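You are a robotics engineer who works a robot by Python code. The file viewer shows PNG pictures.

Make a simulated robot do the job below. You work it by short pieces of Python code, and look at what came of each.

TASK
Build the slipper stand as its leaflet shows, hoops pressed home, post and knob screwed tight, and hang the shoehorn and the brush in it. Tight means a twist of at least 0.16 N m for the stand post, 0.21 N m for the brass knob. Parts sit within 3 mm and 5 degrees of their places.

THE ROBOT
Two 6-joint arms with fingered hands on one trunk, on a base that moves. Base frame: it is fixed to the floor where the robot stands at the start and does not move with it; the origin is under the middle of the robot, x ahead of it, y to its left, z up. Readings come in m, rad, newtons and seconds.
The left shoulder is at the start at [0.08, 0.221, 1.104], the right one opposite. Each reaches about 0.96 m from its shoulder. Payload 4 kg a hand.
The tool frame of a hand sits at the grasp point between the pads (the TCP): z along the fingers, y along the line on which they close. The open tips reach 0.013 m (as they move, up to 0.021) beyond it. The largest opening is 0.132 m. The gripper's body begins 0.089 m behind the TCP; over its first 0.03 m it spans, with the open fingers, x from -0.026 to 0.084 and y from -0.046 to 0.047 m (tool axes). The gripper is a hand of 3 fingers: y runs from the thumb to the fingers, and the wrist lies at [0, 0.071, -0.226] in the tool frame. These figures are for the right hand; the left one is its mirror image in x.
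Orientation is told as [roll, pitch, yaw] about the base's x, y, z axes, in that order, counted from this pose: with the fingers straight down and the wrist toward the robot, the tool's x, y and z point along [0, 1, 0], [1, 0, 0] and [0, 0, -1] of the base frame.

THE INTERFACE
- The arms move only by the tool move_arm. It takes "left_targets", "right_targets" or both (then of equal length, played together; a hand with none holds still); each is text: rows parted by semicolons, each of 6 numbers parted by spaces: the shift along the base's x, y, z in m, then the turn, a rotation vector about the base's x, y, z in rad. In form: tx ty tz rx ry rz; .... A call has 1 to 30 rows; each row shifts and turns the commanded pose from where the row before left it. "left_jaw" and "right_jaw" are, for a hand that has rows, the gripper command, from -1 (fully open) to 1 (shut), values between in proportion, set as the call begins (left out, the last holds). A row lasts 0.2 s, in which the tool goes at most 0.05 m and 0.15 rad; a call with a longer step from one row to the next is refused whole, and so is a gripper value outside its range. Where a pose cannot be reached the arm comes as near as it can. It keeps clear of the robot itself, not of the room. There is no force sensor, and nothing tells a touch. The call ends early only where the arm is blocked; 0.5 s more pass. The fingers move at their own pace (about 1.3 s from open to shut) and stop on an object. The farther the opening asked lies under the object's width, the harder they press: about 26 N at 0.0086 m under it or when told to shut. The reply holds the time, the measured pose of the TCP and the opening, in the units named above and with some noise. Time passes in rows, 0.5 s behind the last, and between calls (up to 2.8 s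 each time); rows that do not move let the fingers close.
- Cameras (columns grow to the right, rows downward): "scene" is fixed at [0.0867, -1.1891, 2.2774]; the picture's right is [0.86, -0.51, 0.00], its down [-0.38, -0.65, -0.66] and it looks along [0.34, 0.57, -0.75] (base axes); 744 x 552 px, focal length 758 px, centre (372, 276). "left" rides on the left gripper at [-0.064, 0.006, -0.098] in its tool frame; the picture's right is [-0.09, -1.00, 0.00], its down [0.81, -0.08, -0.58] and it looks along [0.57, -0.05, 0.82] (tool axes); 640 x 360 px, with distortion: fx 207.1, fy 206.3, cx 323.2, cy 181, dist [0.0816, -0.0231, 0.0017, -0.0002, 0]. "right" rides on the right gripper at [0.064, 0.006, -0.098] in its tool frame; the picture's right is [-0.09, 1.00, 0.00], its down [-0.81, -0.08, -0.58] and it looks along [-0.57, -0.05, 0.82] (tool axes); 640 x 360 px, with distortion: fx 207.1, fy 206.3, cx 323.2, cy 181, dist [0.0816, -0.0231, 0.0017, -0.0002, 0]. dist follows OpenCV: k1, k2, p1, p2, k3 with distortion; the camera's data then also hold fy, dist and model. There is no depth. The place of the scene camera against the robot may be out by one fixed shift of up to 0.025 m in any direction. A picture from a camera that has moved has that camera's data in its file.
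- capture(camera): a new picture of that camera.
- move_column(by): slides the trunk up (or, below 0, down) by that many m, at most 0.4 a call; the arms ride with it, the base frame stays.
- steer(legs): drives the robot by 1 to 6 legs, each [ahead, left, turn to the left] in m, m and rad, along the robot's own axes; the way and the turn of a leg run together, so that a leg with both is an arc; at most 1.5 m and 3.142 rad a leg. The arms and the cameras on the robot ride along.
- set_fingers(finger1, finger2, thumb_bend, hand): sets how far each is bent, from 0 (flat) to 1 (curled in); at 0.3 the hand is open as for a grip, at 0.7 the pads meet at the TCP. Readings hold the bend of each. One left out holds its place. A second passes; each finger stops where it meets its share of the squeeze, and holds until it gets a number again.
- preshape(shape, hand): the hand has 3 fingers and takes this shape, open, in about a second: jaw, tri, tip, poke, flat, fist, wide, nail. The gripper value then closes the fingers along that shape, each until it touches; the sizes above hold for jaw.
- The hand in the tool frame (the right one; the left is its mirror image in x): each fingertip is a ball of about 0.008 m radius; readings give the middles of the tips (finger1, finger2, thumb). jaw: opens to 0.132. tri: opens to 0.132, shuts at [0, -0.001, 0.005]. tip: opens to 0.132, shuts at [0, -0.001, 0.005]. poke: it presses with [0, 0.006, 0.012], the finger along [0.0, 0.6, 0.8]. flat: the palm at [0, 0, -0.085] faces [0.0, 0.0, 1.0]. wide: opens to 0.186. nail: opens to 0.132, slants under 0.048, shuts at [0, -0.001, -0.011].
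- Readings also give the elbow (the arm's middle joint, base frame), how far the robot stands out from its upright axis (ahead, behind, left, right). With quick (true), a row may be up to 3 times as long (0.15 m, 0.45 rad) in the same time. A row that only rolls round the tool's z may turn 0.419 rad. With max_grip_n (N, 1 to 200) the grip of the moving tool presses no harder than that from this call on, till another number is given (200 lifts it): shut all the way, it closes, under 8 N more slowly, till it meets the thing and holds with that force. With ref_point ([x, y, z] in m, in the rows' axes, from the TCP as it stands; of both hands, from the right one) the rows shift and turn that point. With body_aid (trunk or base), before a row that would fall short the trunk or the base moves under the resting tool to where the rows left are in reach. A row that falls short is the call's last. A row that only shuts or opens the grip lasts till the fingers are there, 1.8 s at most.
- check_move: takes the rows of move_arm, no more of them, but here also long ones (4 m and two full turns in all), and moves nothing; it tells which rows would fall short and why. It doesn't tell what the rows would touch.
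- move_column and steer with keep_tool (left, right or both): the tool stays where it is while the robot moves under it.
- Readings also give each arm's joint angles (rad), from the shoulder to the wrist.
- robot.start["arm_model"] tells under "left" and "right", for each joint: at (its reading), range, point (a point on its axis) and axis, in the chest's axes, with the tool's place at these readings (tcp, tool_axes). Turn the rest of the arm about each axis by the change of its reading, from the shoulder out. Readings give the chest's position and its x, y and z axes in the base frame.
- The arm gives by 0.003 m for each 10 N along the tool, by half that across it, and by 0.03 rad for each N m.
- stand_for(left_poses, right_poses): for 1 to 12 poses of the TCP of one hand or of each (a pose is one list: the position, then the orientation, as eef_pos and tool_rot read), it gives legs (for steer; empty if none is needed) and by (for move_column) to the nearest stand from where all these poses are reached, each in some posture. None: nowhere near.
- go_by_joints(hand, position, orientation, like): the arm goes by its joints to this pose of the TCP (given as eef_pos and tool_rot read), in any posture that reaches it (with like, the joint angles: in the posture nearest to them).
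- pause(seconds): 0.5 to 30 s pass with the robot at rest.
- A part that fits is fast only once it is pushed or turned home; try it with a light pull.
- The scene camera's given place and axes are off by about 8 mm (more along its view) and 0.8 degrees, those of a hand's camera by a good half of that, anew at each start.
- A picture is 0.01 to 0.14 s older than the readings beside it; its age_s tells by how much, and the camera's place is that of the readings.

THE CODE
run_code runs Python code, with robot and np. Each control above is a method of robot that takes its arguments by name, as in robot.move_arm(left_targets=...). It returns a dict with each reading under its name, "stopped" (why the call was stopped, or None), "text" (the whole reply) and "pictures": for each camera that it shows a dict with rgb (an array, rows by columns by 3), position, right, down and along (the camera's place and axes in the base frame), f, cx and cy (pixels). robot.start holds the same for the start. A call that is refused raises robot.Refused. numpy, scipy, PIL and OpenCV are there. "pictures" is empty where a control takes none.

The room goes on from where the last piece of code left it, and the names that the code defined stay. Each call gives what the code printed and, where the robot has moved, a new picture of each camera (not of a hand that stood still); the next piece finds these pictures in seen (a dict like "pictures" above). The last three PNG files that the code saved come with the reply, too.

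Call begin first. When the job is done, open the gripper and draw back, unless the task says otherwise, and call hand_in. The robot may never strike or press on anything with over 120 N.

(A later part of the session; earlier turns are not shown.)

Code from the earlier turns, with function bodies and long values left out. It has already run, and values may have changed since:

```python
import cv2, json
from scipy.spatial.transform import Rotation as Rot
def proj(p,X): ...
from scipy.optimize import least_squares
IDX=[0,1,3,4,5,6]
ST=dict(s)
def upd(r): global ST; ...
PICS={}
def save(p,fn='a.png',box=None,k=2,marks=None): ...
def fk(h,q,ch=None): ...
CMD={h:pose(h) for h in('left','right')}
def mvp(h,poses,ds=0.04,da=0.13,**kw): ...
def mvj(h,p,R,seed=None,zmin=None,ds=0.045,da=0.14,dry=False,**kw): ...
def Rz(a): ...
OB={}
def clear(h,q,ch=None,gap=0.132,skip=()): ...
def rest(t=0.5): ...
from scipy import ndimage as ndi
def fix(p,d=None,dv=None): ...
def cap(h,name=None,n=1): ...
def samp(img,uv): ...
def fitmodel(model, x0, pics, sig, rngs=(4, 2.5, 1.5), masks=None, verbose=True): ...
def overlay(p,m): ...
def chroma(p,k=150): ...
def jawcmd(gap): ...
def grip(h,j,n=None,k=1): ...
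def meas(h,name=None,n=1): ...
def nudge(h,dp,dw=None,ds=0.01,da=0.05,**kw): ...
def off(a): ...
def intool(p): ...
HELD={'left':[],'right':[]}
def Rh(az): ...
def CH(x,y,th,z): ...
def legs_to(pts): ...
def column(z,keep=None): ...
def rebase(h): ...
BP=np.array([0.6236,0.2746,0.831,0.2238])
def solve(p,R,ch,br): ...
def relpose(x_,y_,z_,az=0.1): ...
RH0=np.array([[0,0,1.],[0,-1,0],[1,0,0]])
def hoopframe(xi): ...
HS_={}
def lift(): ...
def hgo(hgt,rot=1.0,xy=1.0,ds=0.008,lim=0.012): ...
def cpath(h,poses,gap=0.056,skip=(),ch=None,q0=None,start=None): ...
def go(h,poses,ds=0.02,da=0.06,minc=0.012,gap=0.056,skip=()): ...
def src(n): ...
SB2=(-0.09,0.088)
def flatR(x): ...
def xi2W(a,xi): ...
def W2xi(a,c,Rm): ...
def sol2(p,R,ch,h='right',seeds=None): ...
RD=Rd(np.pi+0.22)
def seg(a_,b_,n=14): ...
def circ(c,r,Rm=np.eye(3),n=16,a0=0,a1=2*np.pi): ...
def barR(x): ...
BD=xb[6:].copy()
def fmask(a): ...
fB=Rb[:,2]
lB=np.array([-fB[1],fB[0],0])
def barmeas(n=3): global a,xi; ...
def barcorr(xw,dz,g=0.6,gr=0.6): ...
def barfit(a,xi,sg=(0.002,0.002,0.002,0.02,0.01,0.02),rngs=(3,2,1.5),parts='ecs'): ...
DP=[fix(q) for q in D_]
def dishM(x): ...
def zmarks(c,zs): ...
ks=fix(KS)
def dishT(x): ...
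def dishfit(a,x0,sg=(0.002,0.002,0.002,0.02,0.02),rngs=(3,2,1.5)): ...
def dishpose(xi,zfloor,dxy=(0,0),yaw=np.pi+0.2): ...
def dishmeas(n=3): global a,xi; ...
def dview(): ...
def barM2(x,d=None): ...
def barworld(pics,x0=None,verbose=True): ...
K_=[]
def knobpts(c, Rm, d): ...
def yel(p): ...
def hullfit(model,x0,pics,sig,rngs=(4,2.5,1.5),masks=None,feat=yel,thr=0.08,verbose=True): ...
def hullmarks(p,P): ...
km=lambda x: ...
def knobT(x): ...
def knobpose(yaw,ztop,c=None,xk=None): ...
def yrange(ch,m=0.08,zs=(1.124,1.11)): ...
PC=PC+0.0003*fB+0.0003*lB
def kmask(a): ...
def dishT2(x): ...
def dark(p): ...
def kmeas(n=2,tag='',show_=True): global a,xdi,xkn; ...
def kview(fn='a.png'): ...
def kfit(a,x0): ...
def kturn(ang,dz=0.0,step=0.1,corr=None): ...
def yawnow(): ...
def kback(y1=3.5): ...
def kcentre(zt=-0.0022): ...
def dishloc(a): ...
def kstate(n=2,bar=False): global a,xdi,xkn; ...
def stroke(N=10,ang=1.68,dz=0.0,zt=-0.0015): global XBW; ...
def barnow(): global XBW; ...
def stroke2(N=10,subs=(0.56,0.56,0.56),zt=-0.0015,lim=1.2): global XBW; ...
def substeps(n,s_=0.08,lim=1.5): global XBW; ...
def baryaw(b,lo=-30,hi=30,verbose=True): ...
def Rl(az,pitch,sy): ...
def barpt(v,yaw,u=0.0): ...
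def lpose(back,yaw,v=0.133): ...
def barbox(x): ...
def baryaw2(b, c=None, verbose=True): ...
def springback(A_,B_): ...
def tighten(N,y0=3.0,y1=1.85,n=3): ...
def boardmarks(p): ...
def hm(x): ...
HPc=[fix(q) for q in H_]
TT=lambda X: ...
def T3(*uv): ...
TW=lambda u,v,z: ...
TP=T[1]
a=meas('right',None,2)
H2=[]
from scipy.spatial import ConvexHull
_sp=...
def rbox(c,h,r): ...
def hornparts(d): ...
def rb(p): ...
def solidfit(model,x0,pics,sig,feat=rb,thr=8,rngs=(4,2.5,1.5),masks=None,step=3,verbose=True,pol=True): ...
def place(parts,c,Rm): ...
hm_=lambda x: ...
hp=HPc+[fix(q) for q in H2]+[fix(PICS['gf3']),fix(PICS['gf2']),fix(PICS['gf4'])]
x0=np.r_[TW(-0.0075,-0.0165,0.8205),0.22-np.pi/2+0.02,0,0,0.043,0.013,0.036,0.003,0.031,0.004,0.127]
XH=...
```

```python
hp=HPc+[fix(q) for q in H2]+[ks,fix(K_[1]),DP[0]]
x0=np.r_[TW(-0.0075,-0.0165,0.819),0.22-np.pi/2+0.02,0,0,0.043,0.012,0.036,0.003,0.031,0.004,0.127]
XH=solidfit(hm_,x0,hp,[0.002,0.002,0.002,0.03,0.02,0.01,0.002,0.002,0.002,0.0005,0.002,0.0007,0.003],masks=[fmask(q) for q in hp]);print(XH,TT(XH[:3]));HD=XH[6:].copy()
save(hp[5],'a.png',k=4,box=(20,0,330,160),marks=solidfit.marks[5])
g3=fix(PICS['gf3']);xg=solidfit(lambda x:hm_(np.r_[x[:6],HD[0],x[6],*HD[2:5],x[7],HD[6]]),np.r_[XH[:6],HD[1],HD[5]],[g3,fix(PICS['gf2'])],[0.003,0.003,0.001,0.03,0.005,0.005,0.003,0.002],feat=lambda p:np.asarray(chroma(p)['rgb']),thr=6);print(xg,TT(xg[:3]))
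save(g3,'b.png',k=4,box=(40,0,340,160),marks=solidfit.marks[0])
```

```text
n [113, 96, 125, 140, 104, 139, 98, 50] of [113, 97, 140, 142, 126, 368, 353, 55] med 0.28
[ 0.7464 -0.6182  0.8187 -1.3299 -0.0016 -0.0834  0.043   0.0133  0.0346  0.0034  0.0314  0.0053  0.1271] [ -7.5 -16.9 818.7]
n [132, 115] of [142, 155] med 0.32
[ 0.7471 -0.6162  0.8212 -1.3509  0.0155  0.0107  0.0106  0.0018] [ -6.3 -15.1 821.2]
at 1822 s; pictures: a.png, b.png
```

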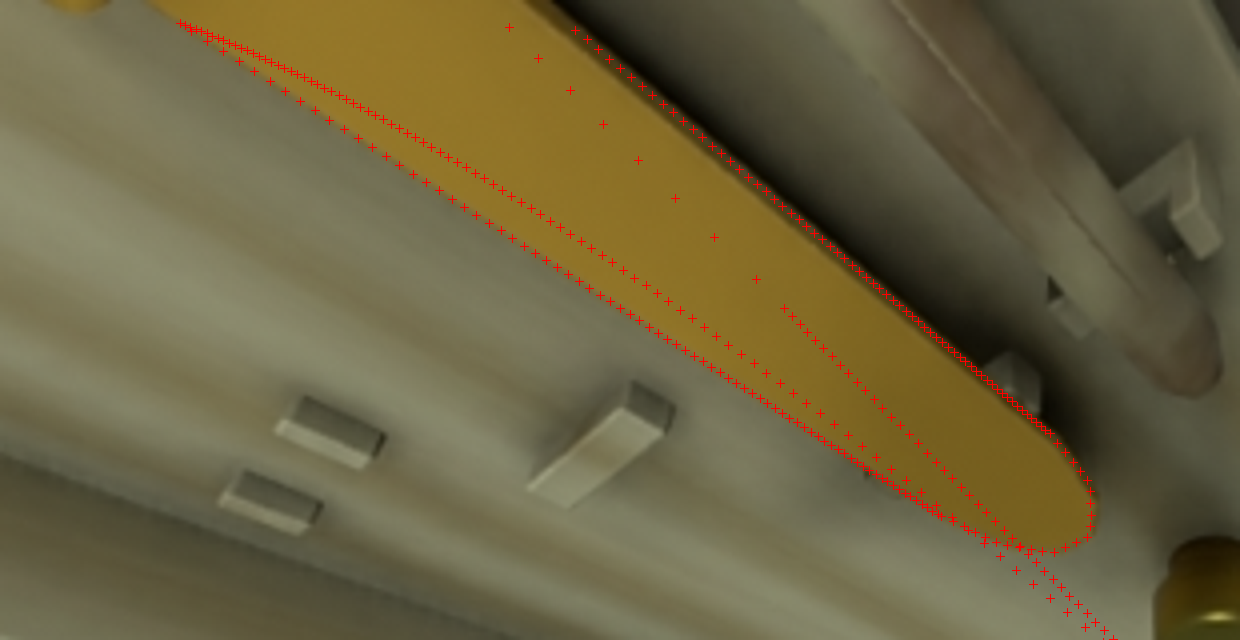

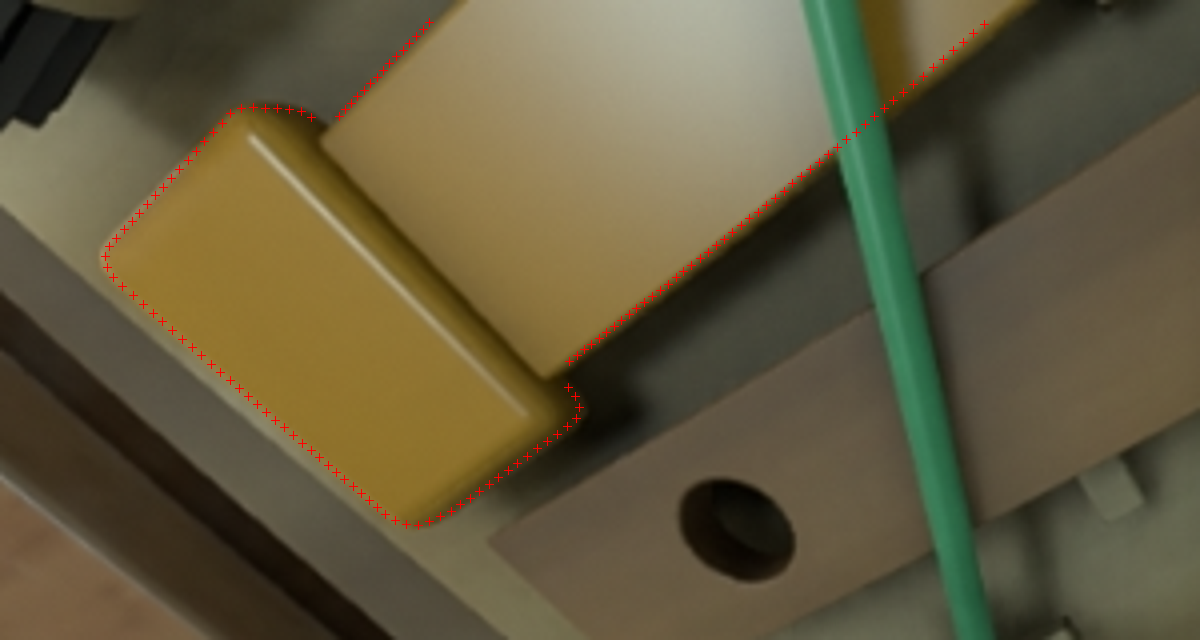

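```python
HD=np.array([0.043,0.0125,0.035,0.0032,0.0314,0.0045,0.127]);XH=np.r_[XH[:2],0.8195,XH[3],0,0]
def partT(parts,xi): c,Rm=hoopframe(xi);return place(parts,c,Rm)
def hornfit(a,xi,rngs=(3,2,1.5),sg=(0.002,0.002,0.002,0.01,0.03,0.03),tag=''):
    x=solidfit(lambda x:partT(hornparts(HD),x),xi[:6],[intool(a)],sg,rngs=rngs,masks=[fmask(a)],verbose=False)
    c,Rm=hoopframe(x);print(tag,'horn in hand',(x[:3]*1000).round(1),'rot',x[3:].round(3),'tip',((c-HD[6]*Rm[:,2])*1000).round(1),'frac %.2f'%solidfit.frac[0],'gap',ST['right_finger_gap']);return x
Rg=flatR(XH)@RH0.T;XT=np.array([-0.0183,0.0008,0.005]);pg=XH[:3]-Rg@XT
grip('right',jawcmd(0.053));mvp('right',[(pg+[0,0,0.016],Rg)],0.008)
a=meas('right',None,3);xi=W2xi(a,XH[:3],flatR(XH))[:6];print(xi);xi=hornfit(a,xi)
xp=W2xi(a,XH[:3],flatR(XH))[:3];d=0.5*(xi[:3]+xp)-XT;nudge('right',a['tR']@d,ds=0.004)
a=meas('right',None,3);xp=W2xi(a,XH[:3],flatR(XH))[:6];print(xp);xi=hornfit(a,xp);save(a,k=3,box=(180,80,460,360),marks=solidfit.marks[0])
```

```text
[-0.0175  0.0003  0.0231  0.0042 -0.006  -0.0043]
 horn in hand [-18.5   0.4  23.4] rot [ 0.007 -0.003 -0.006] tip [-145.5    1.2   23.8] frac 1.00 gap 0.0531
[-0.0175  0.0016  0.0038  0.0022 -0.0053 -0.0066]
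 horn in hand [-18.7   1.8   4.5] rot [ 0.005 -0.005 -0.004] tip [-145.7    2.4    5.1] frac 1.00 gap 0.0531
at 1826 s; pictures: scene, right, a.png
```

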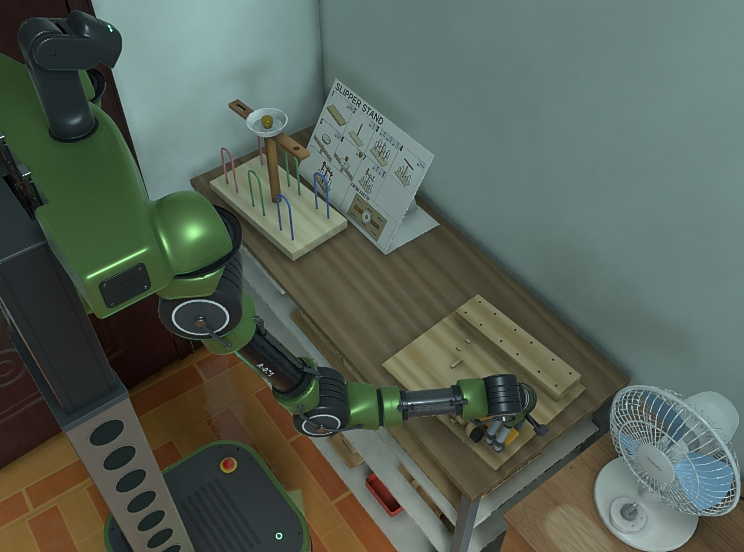

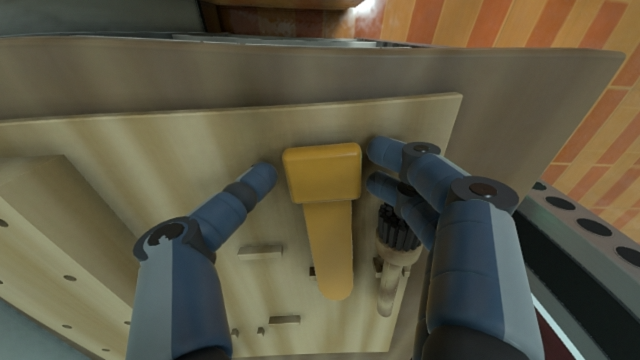

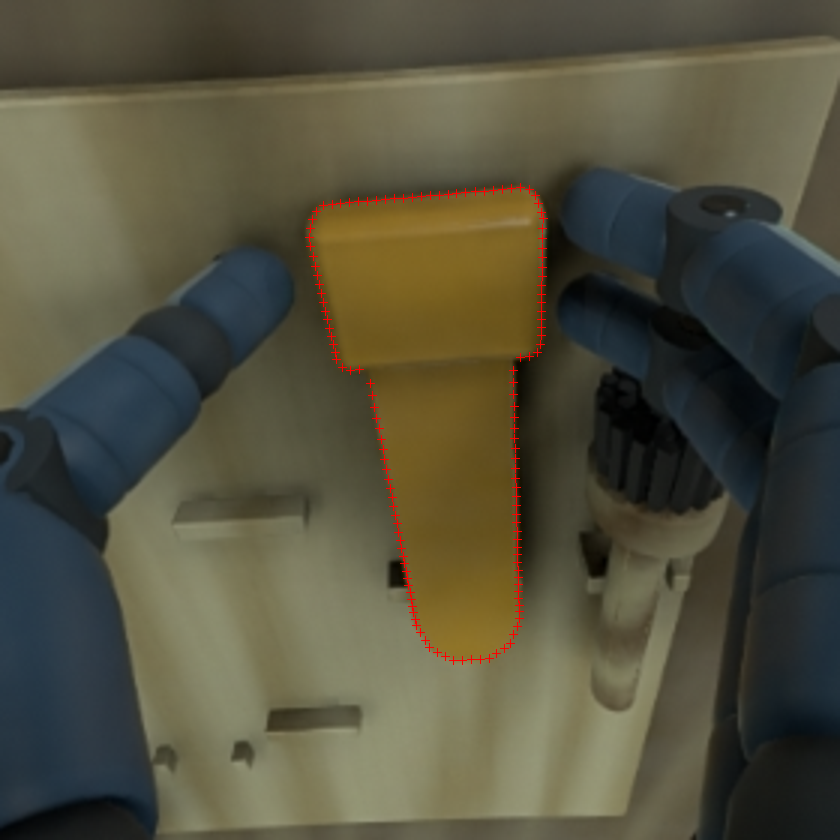

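```python
grip('right',1,6);a=meas('right',None,2);xi=hornfit(a,xi)
grip('right',1,12);a=meas('right',None,2);xi=hornfit(a,xi)
for dz in(0.004,0.005,0.008):
    if not 0.036<ST['right_finger_gap']<0.045:break
    nudge('right',[0,0,dz],ds=0.003);a=meas('right',None,2);xi=hornfit(a,xi)
    if abs(xi[4])>0.08:break
upd(robot.pause(seconds=2));a=meas('right',None,2);xi=hornfit(a,xi)
save(a,k=3,box=(180,80,460,360),marks=solidfit.marks[0])
```

```text
horn in hand [-18.4   1.2   3.5] rot [ 0.015 -0.009 -0.01 ] tip [-145.4    2.5    4.7] frac 0.99 gap 0.041
 horn in hand [-18.6   1.    3.7] rot [ 0.018 -0.011 -0.01 ] tip [-145.6    2.2    5.1] frac 1.00 gap 0.0401
 horn in hand [-18.6   1.    3.9] rot [ 0.019 -0.018 -0.011] tip [-145.6    2.3    6.3] frac 1.00 gap 0.0401
 horn in hand [-18.6   1.1   3.9] rot [ 0.019 -0.019 -0.009] tip [-145.6    2.2    6.3] frac 1.00 gap 0.0401
 horn in hand [-18.8   0.9   4.2] rot [ 0.02  -0.017 -0.011] tip [-145.7    2.3    6.4] frac 1.00 gap 0.0401
 horn in hand [-18.5   1.    3.8] rot [ 0.019 -0.021 -0.01 ] tip [-145.5    2.2    6.5] frac 1.00 gap 0.0401
at 1835 s; pictures: scene, right, a.png
```

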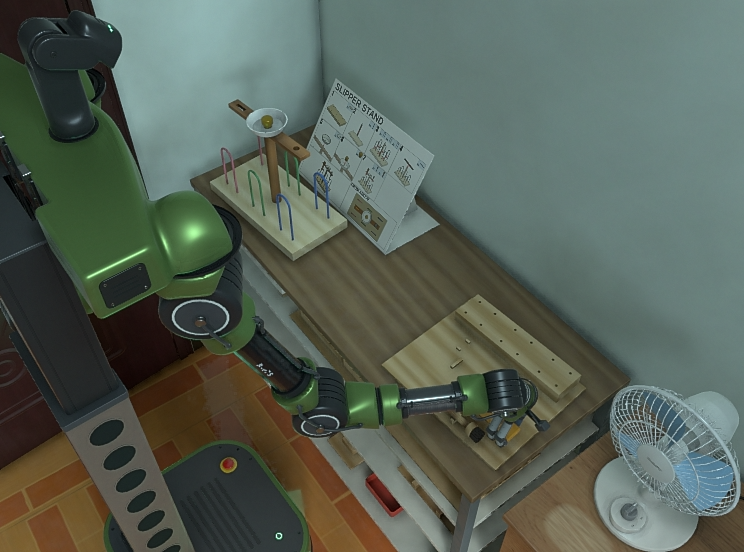

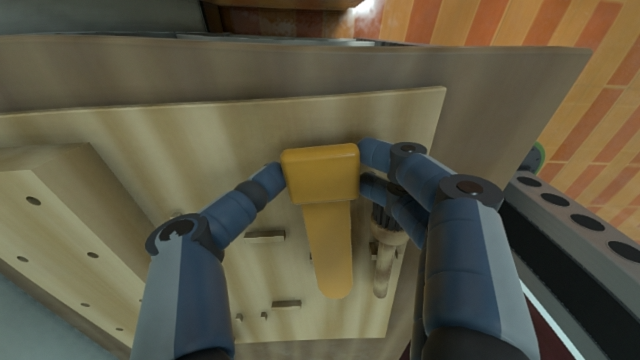

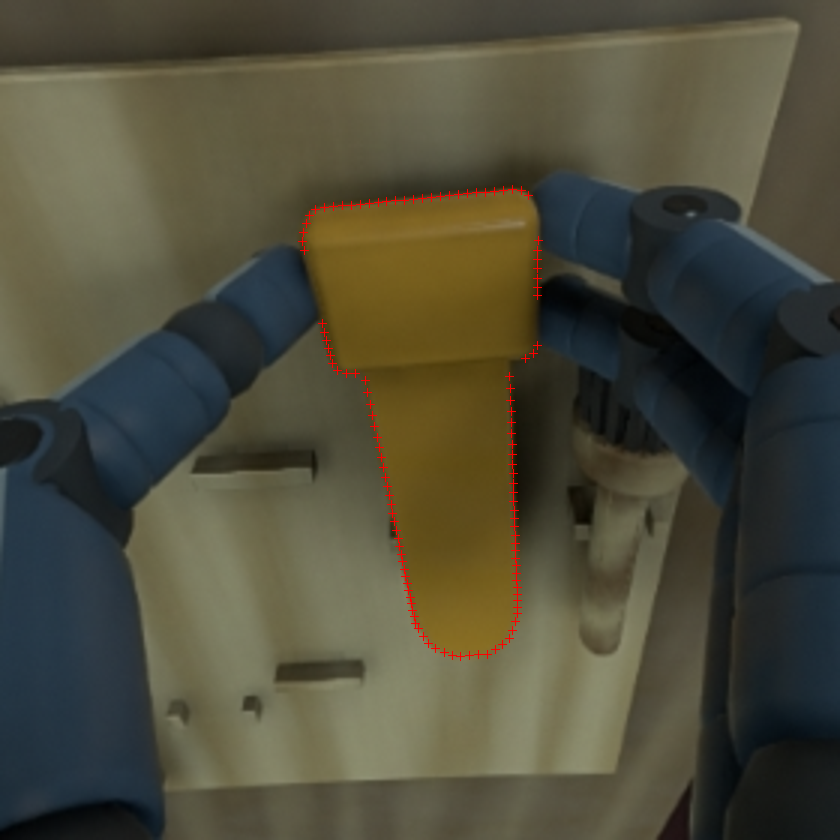

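```python
HELD['right']=[((x_,0,0.005),0.017) for x_ in(-0.13,-0.1,-0.07,-0.04)]
YBAR=BP[3]+np.radians(0.4);RBAR=Rz(YBAR);ZB=1.0825
SLOT=PC+RBAR@[0,0.115,0]+[0,0,ZB];HOLE=PC+RBAR@[0,-0.115,0]+[0,0,ZB]
def hang(xi,site_,hgt,yaw=None):
    # hgt: height of the head's underside above the bar
    c,Rm=hoopframe(xi);R=(RBAR if yaw is None else Rz(yaw))@Rm.T;return site_+[0,0,hgt]-R@c,R
for S_ in (SB2,(-0.06,0.095),(-0.03,0.1)):
  for cz in(1.36,1.40,1.44):
    ch=CH(*S_,0.15,cz);print(S_,cz,*[None if q is None else q[IDX].round(2) for q in(solve(*hang(xi,SLOT,h_),ch,-1) for h_ in(0.17,0.005))])
p,R=CMD['right'];q0=sol2(p+[0,0,0.10],R,None,seeds=[ST['right_joint angles']]);pc,Rc=relpose(0.63,-0.2,1.19,0.05);q1=solve(pc,Rc,None,-1);print(q0,q1)
for t in np.linspace(0,1,7):
    q=q0+(q1-q0)*t;pp,RR,_=fk('right',q);print(round(t,2),pp.round(3),(RR.T@[0,0,-1]).round(2),clear('right',q,None,0.045))
```

```text
(-0.09, 0.088) 1.36 [-0.66  0.63  1.65  0.14 -0.73  1.48] [-0.67  0.45  1.43  0.29 -0.34  1.32]
(-0.09, 0.088) 1.4 [-0.67  0.57  1.62  0.16 -0.64  1.46] [-0.67  0.44  1.34  0.42 -0.24  1.19]
(-0.09, 0.088) 1.44 [-0.67  0.53  1.57  0.18 -0.55  1.43] [-0.67  0.43  1.23  0.74 -0.14  0.85]
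(-0.06, 0.095) 1.36 [-0.7   0.58  1.75  0.09 -0.77  1.53] [-0.7   0.38  1.54  0.17 -0.37  1.43]
(-0.06, 0.095) 1.4 [-0.7   0.52  1.72  0.1  -0.68  1.52] [-0.7   0.36  1.45  0.24 -0.26  1.36]
(-0.06, 0.095) 1.44 [-0.7   0.46  1.68  0.11 -0.58  1.5 ] [-0.7   0.35  1.35  0.41 -0.16  1.19]
(-0.03, 0.1) 1.36 [-0.74  0.53  1.84  0.03 -0.81  1.57] [-0.74  0.32  1.63  0.06 -0.39  1.54]
(-0.03, 0.1) 1.4 [-0.74  0.46  1.81  0.03 -0.72  1.57] [-0.74  0.3   1.54  0.08 -0.29  1.52]
(-0.03, 0.1) 1.44 [-0.74  0.41  1.77  0.04 -0.62  1.56] [-0.74  0.29  1.45  0.13 -0.18  1.47]
[ 0.5454  0.3516  0.      1.5486  0.406  -1.329   2.5189] [ 0.1687 -0.0476  0.      2.139   1.2096 -1.0201  0.6235]
0.0 [ 0.752 -0.636  0.939] [-0.  0.  1.] (0.056, 'h8', 'fan')
0.17 [ 0.775 -0.596  0.954] [-0.18  0.13  0.98] (0.067, 'held', 'tray')
0.33 [ 0.796 -0.55   0.981] [-0.39  0.21  0.89] (0.065, 'held', 'tray')
0.5 [ 0.809 -0.499  1.019] [-0.62  0.23  0.75] (0.074, 'held', 'tray')
0.67 [ 0.81  -0.446  1.069] [-0.82  0.2   0.54] (0.099, 'held', 'tray')
0.83 [ 0.796 -0.396  1.127] [-0.95  0.11  0.28] (0.141, 'held', 'tray')
1.0 [ 0.765 -0.351  1.19 ] [-1.  0. -0.] (0.2, 'held', 'tray')
at 1835 s; pictures: none, as the robot has not moved
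```

```python
nudge('right',[0,0,0.10],ds=0.015);a=cap('right');xi=hornfit(a,xi)
mvj('right',pc,Rc,q1,ds=0.025,da=0.08);a=cap('right');xi=hornfit(a,xi)
column(1.36,'right');print(ST['right_joint angles'])
legs_to([(-0.08,0.09)]);a=meas('right',None,2);xi=hornfit(a,xi);print(CMD['right'][0])
ph,Rh_=hang(xi,SLOT,0.172)
pa=[(np.r_[CMD['right'][0][:2]+[0.01,0.05],ph[2]],Rh_),(ph-0.02*fB-0.1*lB,Rh_),(ph,Rh_)];print(cpath('right',pa,0.045))
```

```text
horn in hand [-19.3   0.7   5.1] rot [ 0.015 -0.013 -0.011] tip [-146.3    2.1    6.8] frac 1.00 gap 0.0401
 horn in hand [-18.6   1.    3.7] rot [ 0.018 -0.013 -0.011] tip [-145.6    2.3    5.4] frac 1.00 gap 0.0401
[0.173, 0.051, 0.0, 2.264, 1.1, -1.114, 0.859]
base [-0.0746, 0.0959, 0.14] [0.649, 0.29, 0.295, 0.344]
 horn in hand [-18.9   0.9   4.3] rot [ 0.014 -0.008 -0.012] tip [-145.9    2.4    5.3] frac 0.98 gap 0.0401
[ 0.5789 -0.006   1.1916]
{'ok': True, 'clear': (0.017, 'held', 'knob'), 'marg': 0.02, 'dq': 0.04, 'q': array([-0.68,  0.59,  0.  ,  1.72,  0.14, -0.74,  1.48])}
at 1849 s; pictures: scene, right, left
```

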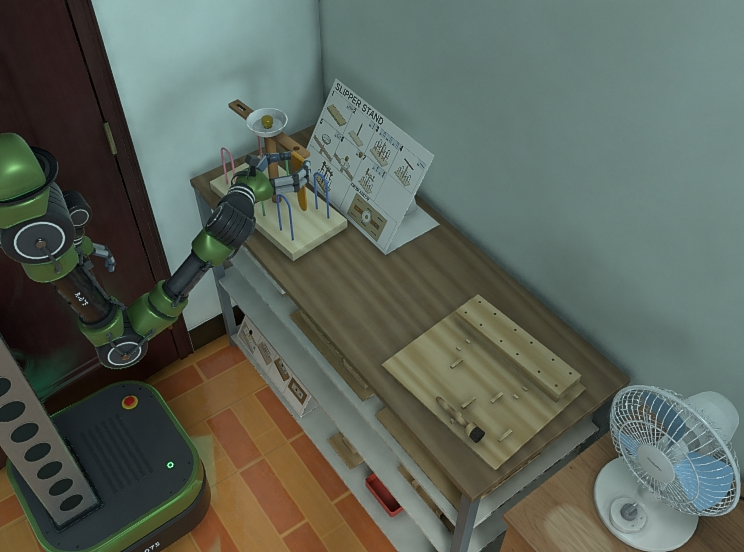

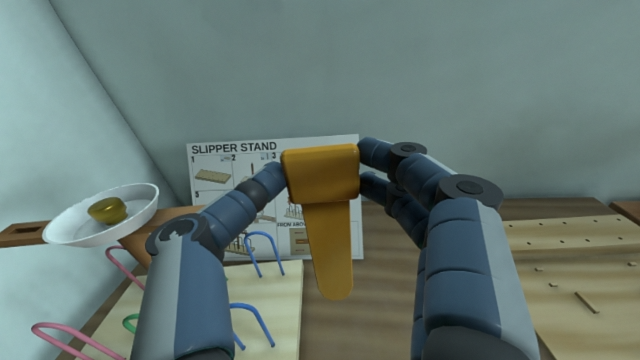

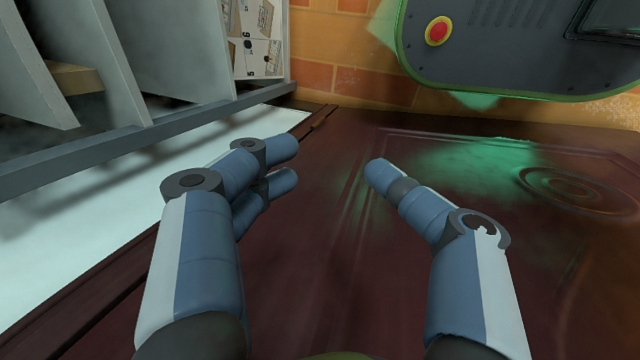

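```python
up=np.array([0,0,0.015]);pa=[(np.r_[CMD['right'][0][:2]+[0.015,0.05],ph[2]]+up,Rh_),(ph-0.02*fB-0.1*lB+up,Rh_),(ph+up*0.5,Rh_),hang(xi,SLOT,0.15)]
go('right',pa,0.02,0.06,gap=0.045,minc=0.008)
def barloc(a,end,mask=None,x0=None):
    def mod(x):
        R=Rz(x[3]);P=lambda u,v:np.array(x[:3])+R@[u,v,0];d=BD
        if end>0: return [seg(P(0.016,0.062),P(0.016,0.148),16),seg(P(-0.016,0.062),P(-0.016,0.148),16),seg(P(-0.013,0.15),P(0.013,0.15),6)]+[seg(P(s_*d[6],d[4]+0.002),P(s_*d[6],d[5]-0.002),10) for s_ in(1,-1)]+[seg(P(-0.003,y_),P(0.003,y_),4) for y_ in d[4:6]]
        return [seg(P(0.016,-0.062),P(0.016,-0.148),16),seg(P(-0.016,-0.062),P(-0.016,-0.148),16),seg(P(-0.013,-0.15),P(0.013,-0.15),6),circ(P(0,d[3]),d[2],R,24)]
    x=fitmodel(mod,np.r_[PC[:2],ZB,YBAR] if x0 is None else x0,[fix(a)],[0.002,0.002,0.0004,0.003],rngs=(2.5,1.5),masks=[fmask(a) if mask is None else mask],verbose=False)
    return x,mod(x)
def partmask(a,parts,dil=3):
    b=intool(a);m=np.zeros((360,640),np.uint8)
    for q in parts: cv2.fillConvexPoly(m,cv2.convexHull(proj(b,q).astype(np.float32)).round().astype(np.int32),1)
    return ndi.binary_dilation(m,iterations=dil).astype(np.uint8)
def hornmeas(n=3):
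    global a,xi
    a=meas('right',None,n);xi=hornfit(a,xi);xb_,m=barloc(a,1,fmask(a)|partmask(a,partT(hornparts(HD),xi)))
    st=xb_[:3]+Rz(xb_[3])@[0,0.115,0];c,Rm=xi2W(a,xi);tip=c-HD[6]*Rm[:,2];w=Rot.from_matrix(Rz(xb_[3])@Rm.T).as_rotvec()
    at=c+(st[2]-c[2])/Rm[2,2]*Rm[:,2] if tip[2]<st[2] else tip
    print('   tip-slot',(RBAR.T@(tip-st)*1000).round(1),'head-slot',(RBAR.T@(c-st)*1000).round(1),'rot err',(RBAR.T@w*1000).round(0),'slot',(RBAR.T@(st-SLOT)*1000).round(1),'off',off(a)[0])
    a['mp']=a['tp'];HS_.update(tip=at,st=st,w=w,ar=a,m=m,c=c);return RBAR.T@(at-st),w
hornmeas();save(a,k=5,box=(240,200,440,360),marks=np.vstack([overlay(fix(a),HS_['m']),solidfit.marks[0]]))
```

```text
horn in hand [-19.    1.1   3.6] rot [ 0.008  0.02  -0.013] tip [-146.     2.8    1.1] frac 0.87 gap 0.0401
   tip-slot [-3.9  1.  23.2] head-slot [ -0.4   0.9 150.1] rot err [ -0. -28.   8.] slot [-0.6 -1.  -0. ] off [-0.2  0.2 -0. ]
at 1856 s; pictures: scene, right, a.png
```

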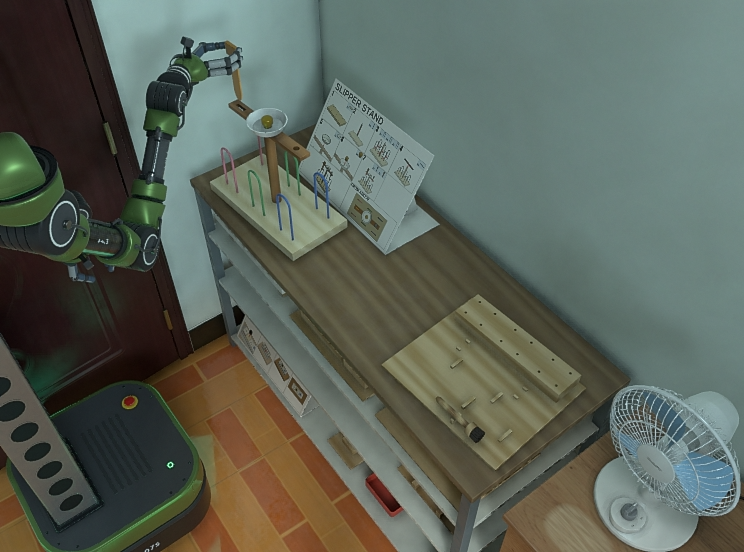

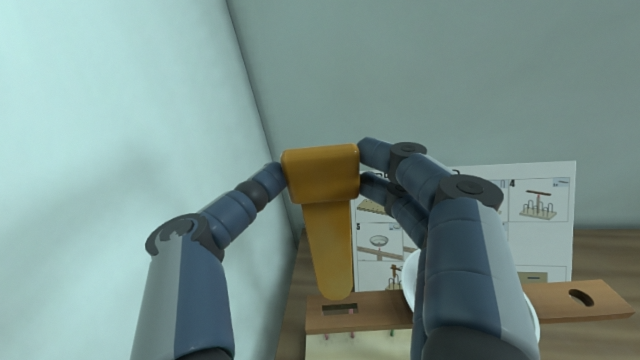

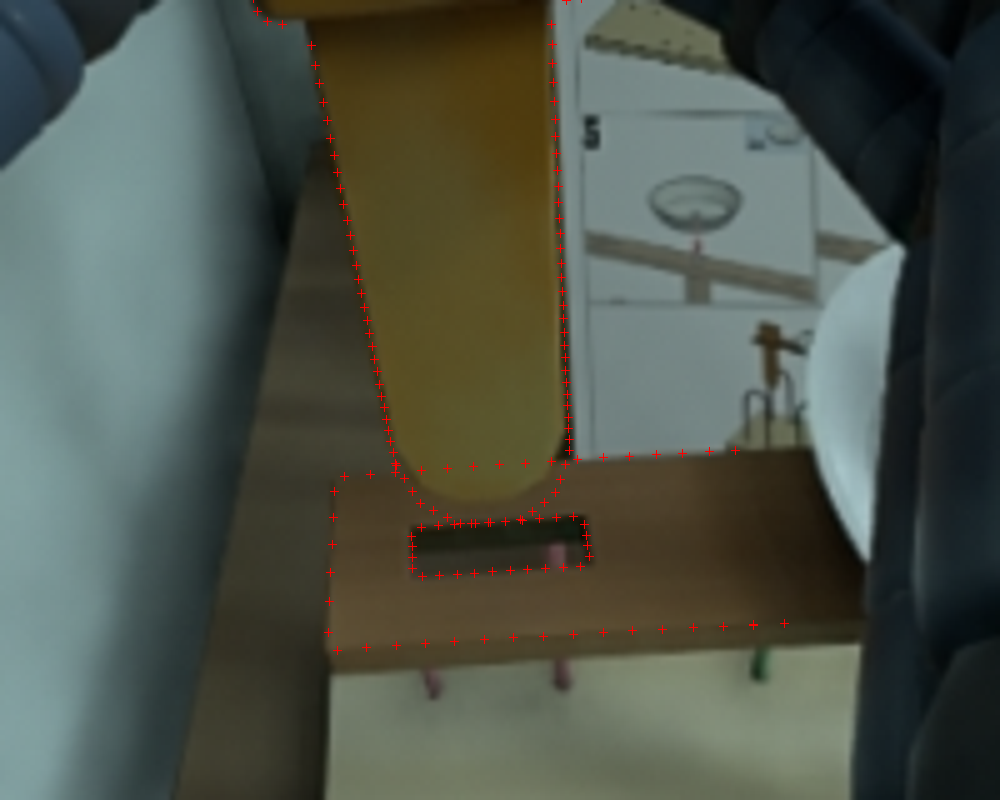

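```python
XI0=np.array([-0.0187,0.001,0.0039,0.017,-0.012,-0.011])
_hornfit=hornfit
def hornfit(a,xi,tag=''):
    return _hornfit(a,XI0,rngs=(1.2,),sg=(0.0005,0.0005,0.0005,0.004,0.004,0.004),tag=tag)
hornmeas();hgo(0.004,0.7,0.7,0.005);e,w=hornmeas()
save(a,k=7,box=(270,250,410,350),marks=np.vstack([overlay(fix(a),HS_['m']),solidfit.marks[0]]))
```

```text
horn in hand [-18.8   0.7   3.6] rot [-0.014  0.013 -0.014] tip [-145.8    2.4    1.9] frac 0.72 gap 0.0388
   tip-slot [-3.2  1.5 23.3] head-slot [ -0.4   1.5 150.2] rot err [  0. -22.  31.] slot [-0.7 -1.  -0. ] off [-0.2  0.2 -0.1]
 horn in hand [-18.6   0.7   3.9] rot [ 0.005 -0.011 -0.009] tip [-145.6    1.8    5.3] frac 0.80 gap 0.0388
   tip-slot [ 1.3 -0.1  4.2] head-slot [ -0.1  -0.9 131.2] rot err [-6. 11. -7.] slot [-0.7  0.4  0.1] off [-0.6  0.2  0.1]
at 1858 s; pictures: scene, right, a.png
```

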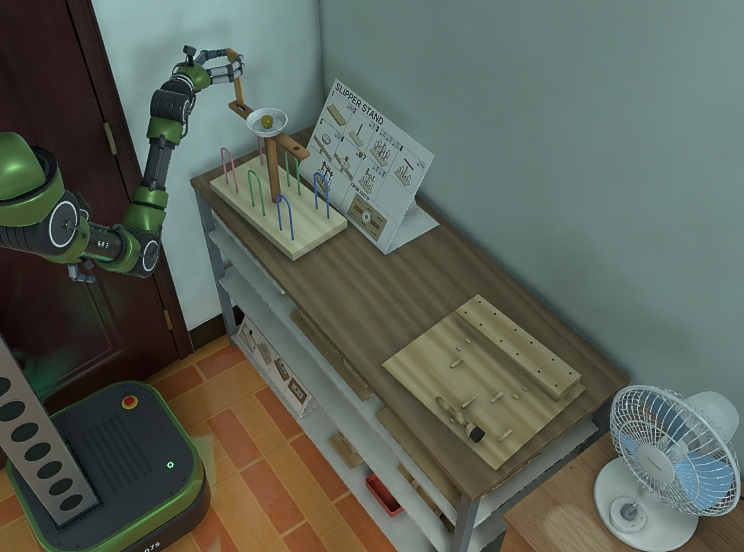

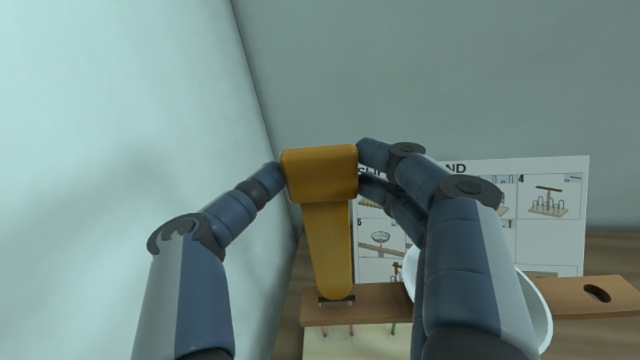

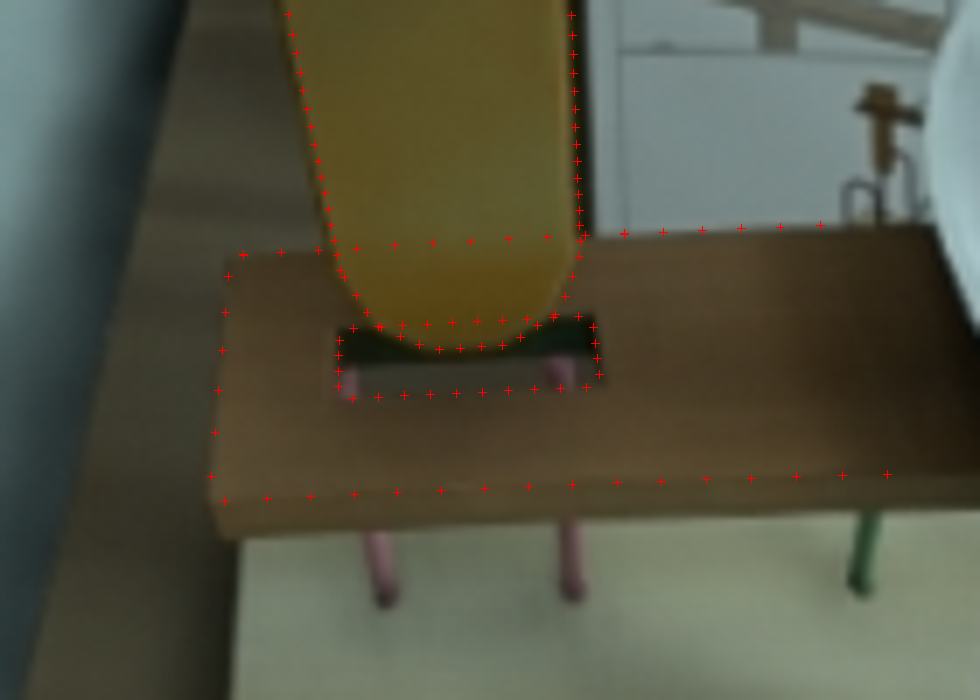

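```python
hgo(-0.004,0.6,0.7,0.002);e,w=hornmeas(2)
if abs(off(a)[0][2])<2 and abs(e[0])<0.0022:
    hgo(0.0,0.5,0.5,0.002);nudge('right',[0,0,-0.02],ds=0.004);e,w=hornmeas(2)
save(a,k=5,box=(240,200,440,360),marks=np.vstack([overlay(fix(a),HS_['m']),solidfit.marks[0]]))
```

```text
horn in hand [-18.6   0.7   3.9] rot [ 0.013 -0.013 -0.009] tip [-145.6    1.8    5.6] frac 0.79 gap 0.0388
   tip-slot [ 1.6  0.9 -3.4] head-slot [  0.    0.3 123.6] rot err [ -5.  12. -14.] slot [ 1.4 -1.3 -0.1] off [ 1.5 -0.4  0.4]
 horn in hand [-18.8   1.    3.6] rot [-0.003  0.005 -0.011] tip [-145.8    2.4    2.9] frac 0.86 gap 0.0397
   tip-slot [ -2.3  -0.9 -22.9] head-slot [ -0.6  -0.2 104.1] rot err [  5. -13.   9.] slot [ 0.4 -0.4 -0.3] off [0.2 0.3 0.8]
at 1862 s; pictures: scene, right, a.png
```

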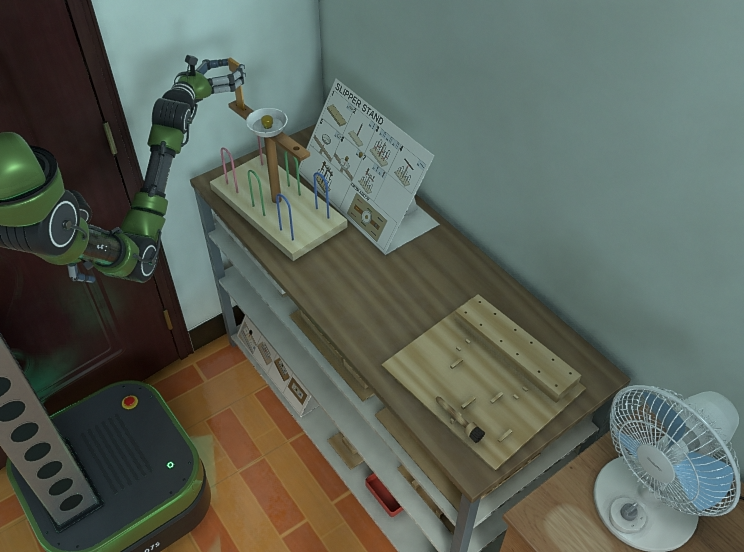

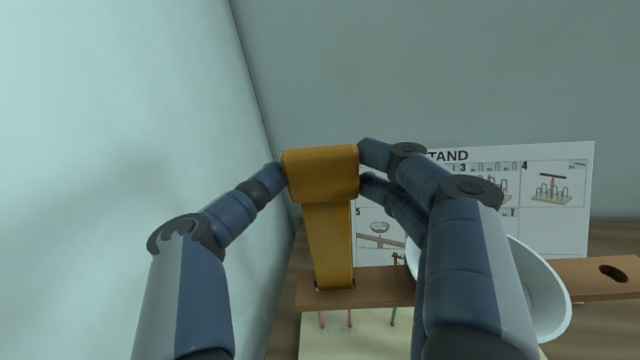

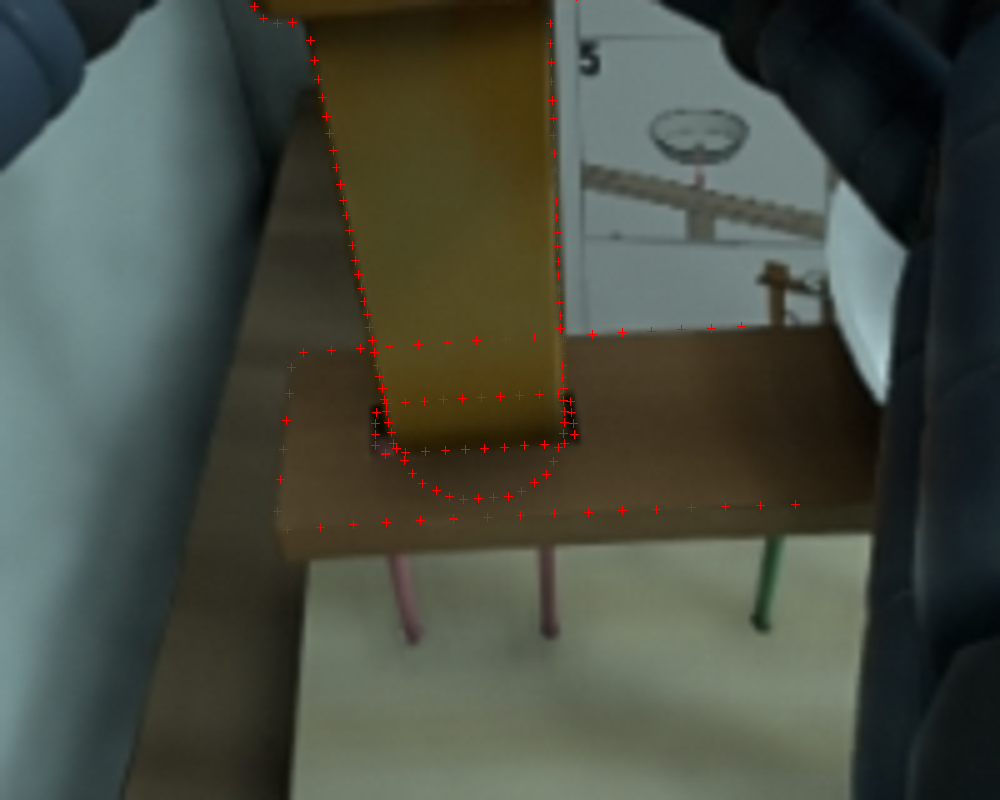

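```python
def hornfit(a,xi,tag=''): return XI0.copy()
def downto(z,ds=0.006,g=0.6):
    d=HS_['st']+[0,0,z]-HS_['c'];d[:2]*=g;w=HS_['w']*0.5;arm=HS_['c']-a['tp'];nudge('right',d-np.cross(w,arm),w,ds=ds)
hornmeas(2)
for z in(0.075,0.045,0.02,0.008):
    downto(z);hornmeas(2);print(ST['right_finger_gap'])
    if abs(off(a)[0]).max()>3.5:break
save(a,k=2,marks=overlay(fix(a),HS_['m']))
```

```text
tip-slot [  0.3  -0.8 -22.8] head-slot [ -0.2  -0.1 104.2] rot err [  5.   4. -10.] slot [ 0.2 -0.5 -0.2] off [0.2 0.3 1. ]
   tip-slot [ -1.2  -2.5 -50.8] head-slot [-1.6 -1.8 76.2] rot err [  5.   3. -11.] slot [ 1.  -0.7 -1.2] off [-0.  -1.7  1.3]
0.0397
   tip-slot [  2.2   0.5 -85.7] head-slot [ 1.6  1.4 41.3] rot err [  8.   5. -21.] slot [-0.7  0.2  2.3] off [-0.4  1.   1. ]
0.0397
   tip-slot [  -2.2   -0.1 -104.5] head-slot [-2.5 -0.7 22.5] rot err [-5.  3.  6.] slot [ 0.8 -0.2 -1.3] off [-1.4 -1.   0.3]
0.0397
   tip-slot [   0.2    1.1 -119.6] head-slot [-0.2  0.4  7.4] rot err [-5.  3.  7.] slot [-0.1 -0.2 -0. ] off [-1.7 -0.4  1. ]
0.0397
at 1870 s; pictures: scene, right, a.png
```

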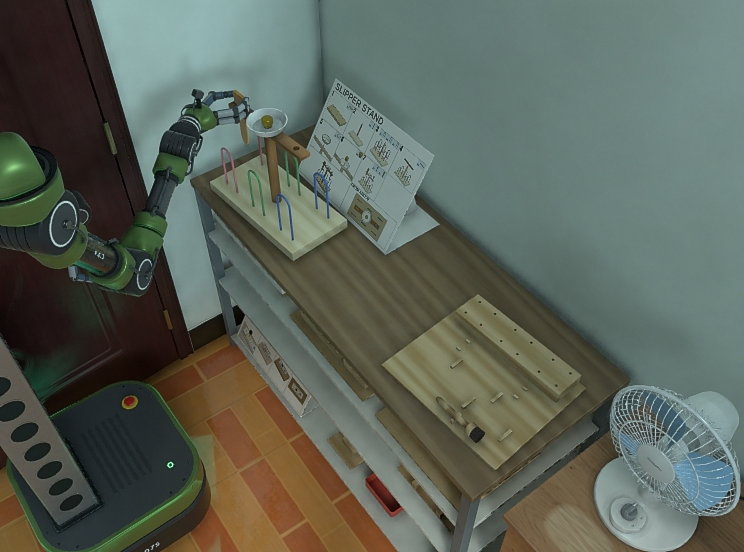

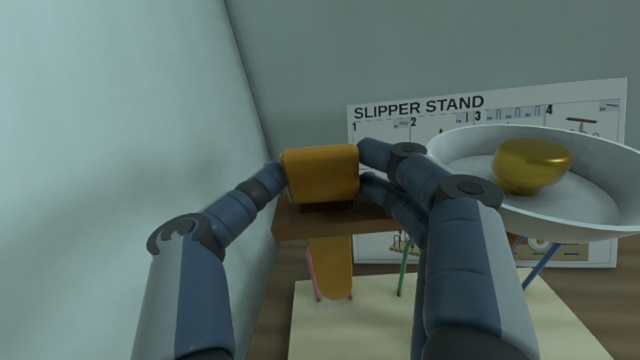

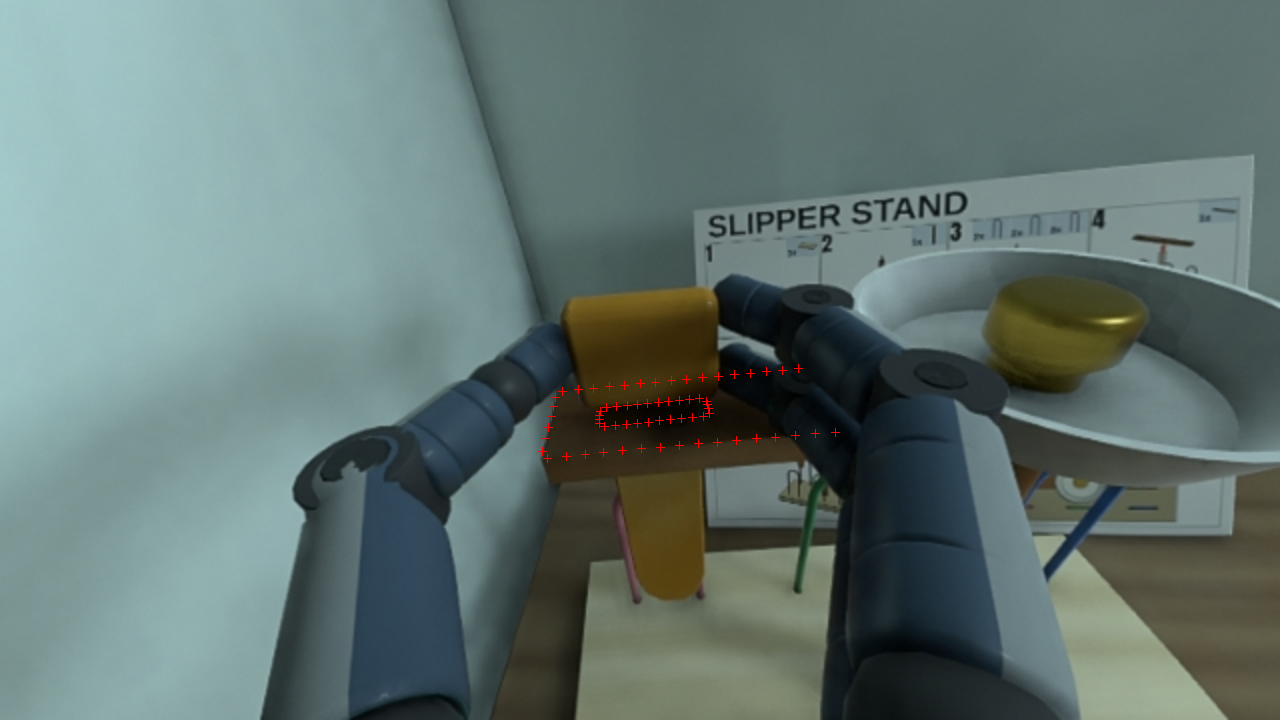

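```python
downto(0.0045,0.0015);hornmeas(2)
grip('right',1,1);rest();print(ST['right_finger_gap'])
grip('right',jawcmd(0.047),5);grip('right',jawcmd(0.052),200);HELD['right']=[]
rebase('right');nudge('right',[0,0,0.004],ds=0.002);nudge('right',-0.04*fB,ds=0.012)
a=meas('right','horn_hung',4)
def hungfit(a,parts,site_,end,feat=rb,thr=6):
    xb_,m=barloc(a,end,fmask(a)|partmask(a,partT(parts,W2xi(a,site_,RBAR)[:6])));st=xb_[:3]+Rz(xb_[3])@[0,end*0.115,0]
    bm=partmask(a,[(np.array([np.r_[xb_[:3]]+Rz(xb_[3])@[u,v,w] for u in(-0.016,0.016) for v in(end*0.05,end*0.15) for w in(0,-0.012)])-a['tp'])@a['tR']],2)
    x=solidfit(lambda x:place(parts,x[:3],barR(x)),np.r_[st,xb_[3],0,0],[fix(a)],[0.002,0.002,0.001,0.02,0.04,0.04],feat=feat,thr=thr,rngs=(3,2,1.5),masks=[fmask(a)|bm],verbose=False)
    print('offset mm',(RBAR.T@(x[:3]-st)*1000).round(1),'deg',np.degrees([x[3]-xb_[3],x[4],x[5]]).round(1),'frac',solidfit.frac);return x
hungfit(a,hornparts(HD),SLOT,1);save(a,k=3,box=(180,80,460,340),marks=solidfit.marks[0])
OB['horn']=(SLOT+[0,0,-0.046],RBAR,np.array([0.007,0.022,0.082]))
```

```text
tip-slot [  -0.5   -0.2 -122.4] head-slot [ 0.1 -0.1  4.5] rot err [ 1. -5.  9.] slot [ 0.2 -0.9 -0.1] off [-1.  -0.7  0.8]
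0.0409
offset mm [ 1.7 -0.3  0.9] deg [-0.1  0.2  0.2] frac [1.0]
at 1877 s; pictures: scene, right, a.png
```

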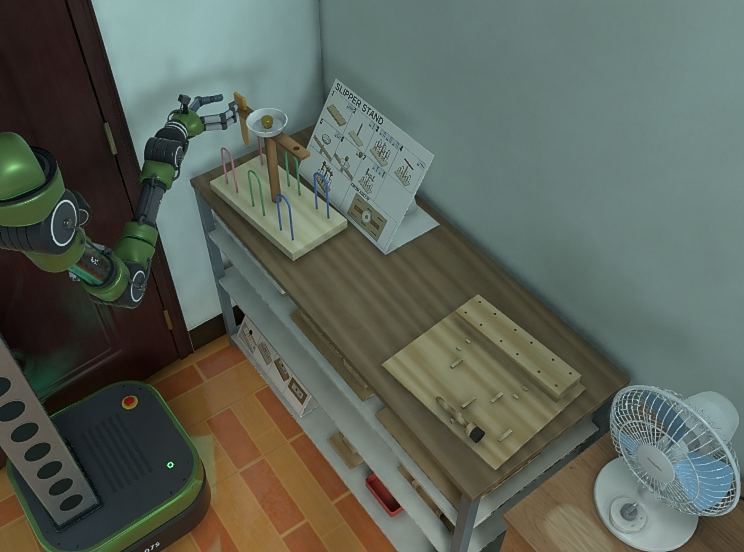

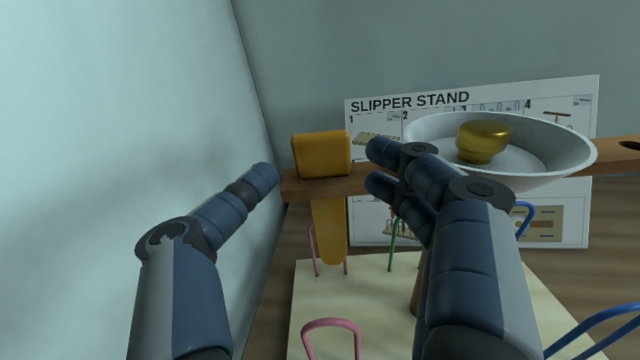

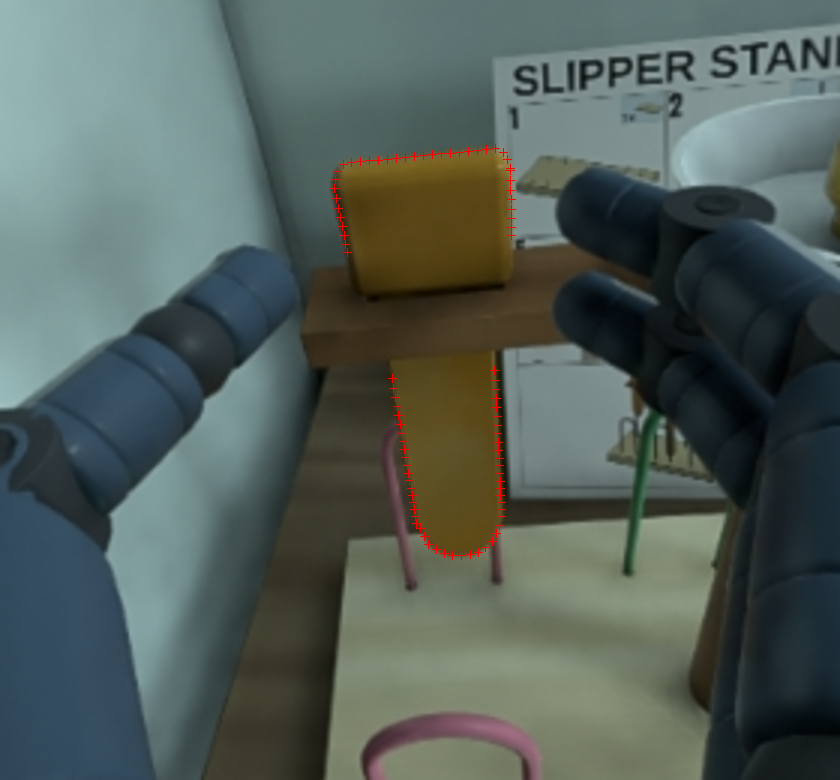

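```python
p,R=CMD['right']
p1=p-0.02*fB+[0,0,0.02]; p2=p1+[0,0,0.07]
pe,Re_=relpose(0.63,-0.2,1.19,0.05)
pm=np.array([0.53,0.15,1.20])
print(cpath('right',[(p1,R),(p2,R),(pm,Rh(0.2)),(pe,Re_)],0.056))
print(pe, ST['robot x, y, heading'], ST['chest position'])
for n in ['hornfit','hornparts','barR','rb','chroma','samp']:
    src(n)
print(HD,XH,XI0,BD)
```

```text
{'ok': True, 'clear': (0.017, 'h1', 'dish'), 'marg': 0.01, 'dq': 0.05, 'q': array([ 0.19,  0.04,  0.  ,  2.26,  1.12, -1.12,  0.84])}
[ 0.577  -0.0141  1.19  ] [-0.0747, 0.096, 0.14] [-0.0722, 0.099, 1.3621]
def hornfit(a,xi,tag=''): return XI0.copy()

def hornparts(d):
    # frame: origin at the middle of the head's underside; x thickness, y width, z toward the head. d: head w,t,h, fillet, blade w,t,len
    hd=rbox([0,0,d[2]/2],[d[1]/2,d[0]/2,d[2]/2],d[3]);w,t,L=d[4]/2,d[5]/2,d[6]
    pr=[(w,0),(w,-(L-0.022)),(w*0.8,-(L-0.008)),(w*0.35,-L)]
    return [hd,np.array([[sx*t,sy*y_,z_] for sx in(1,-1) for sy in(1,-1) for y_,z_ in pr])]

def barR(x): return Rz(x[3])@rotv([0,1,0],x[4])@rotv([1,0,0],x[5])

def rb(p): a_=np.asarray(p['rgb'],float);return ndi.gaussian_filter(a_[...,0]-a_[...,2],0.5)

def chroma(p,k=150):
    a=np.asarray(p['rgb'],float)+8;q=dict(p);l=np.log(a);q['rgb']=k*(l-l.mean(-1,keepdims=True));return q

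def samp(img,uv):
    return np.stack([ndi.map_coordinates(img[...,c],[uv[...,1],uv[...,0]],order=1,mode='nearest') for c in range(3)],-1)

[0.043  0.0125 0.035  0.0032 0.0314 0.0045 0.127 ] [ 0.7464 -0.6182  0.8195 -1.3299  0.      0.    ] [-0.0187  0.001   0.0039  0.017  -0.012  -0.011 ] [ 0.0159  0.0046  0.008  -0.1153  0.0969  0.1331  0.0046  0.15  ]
at 1877 s; pictures: none, as the robot has not moved
```

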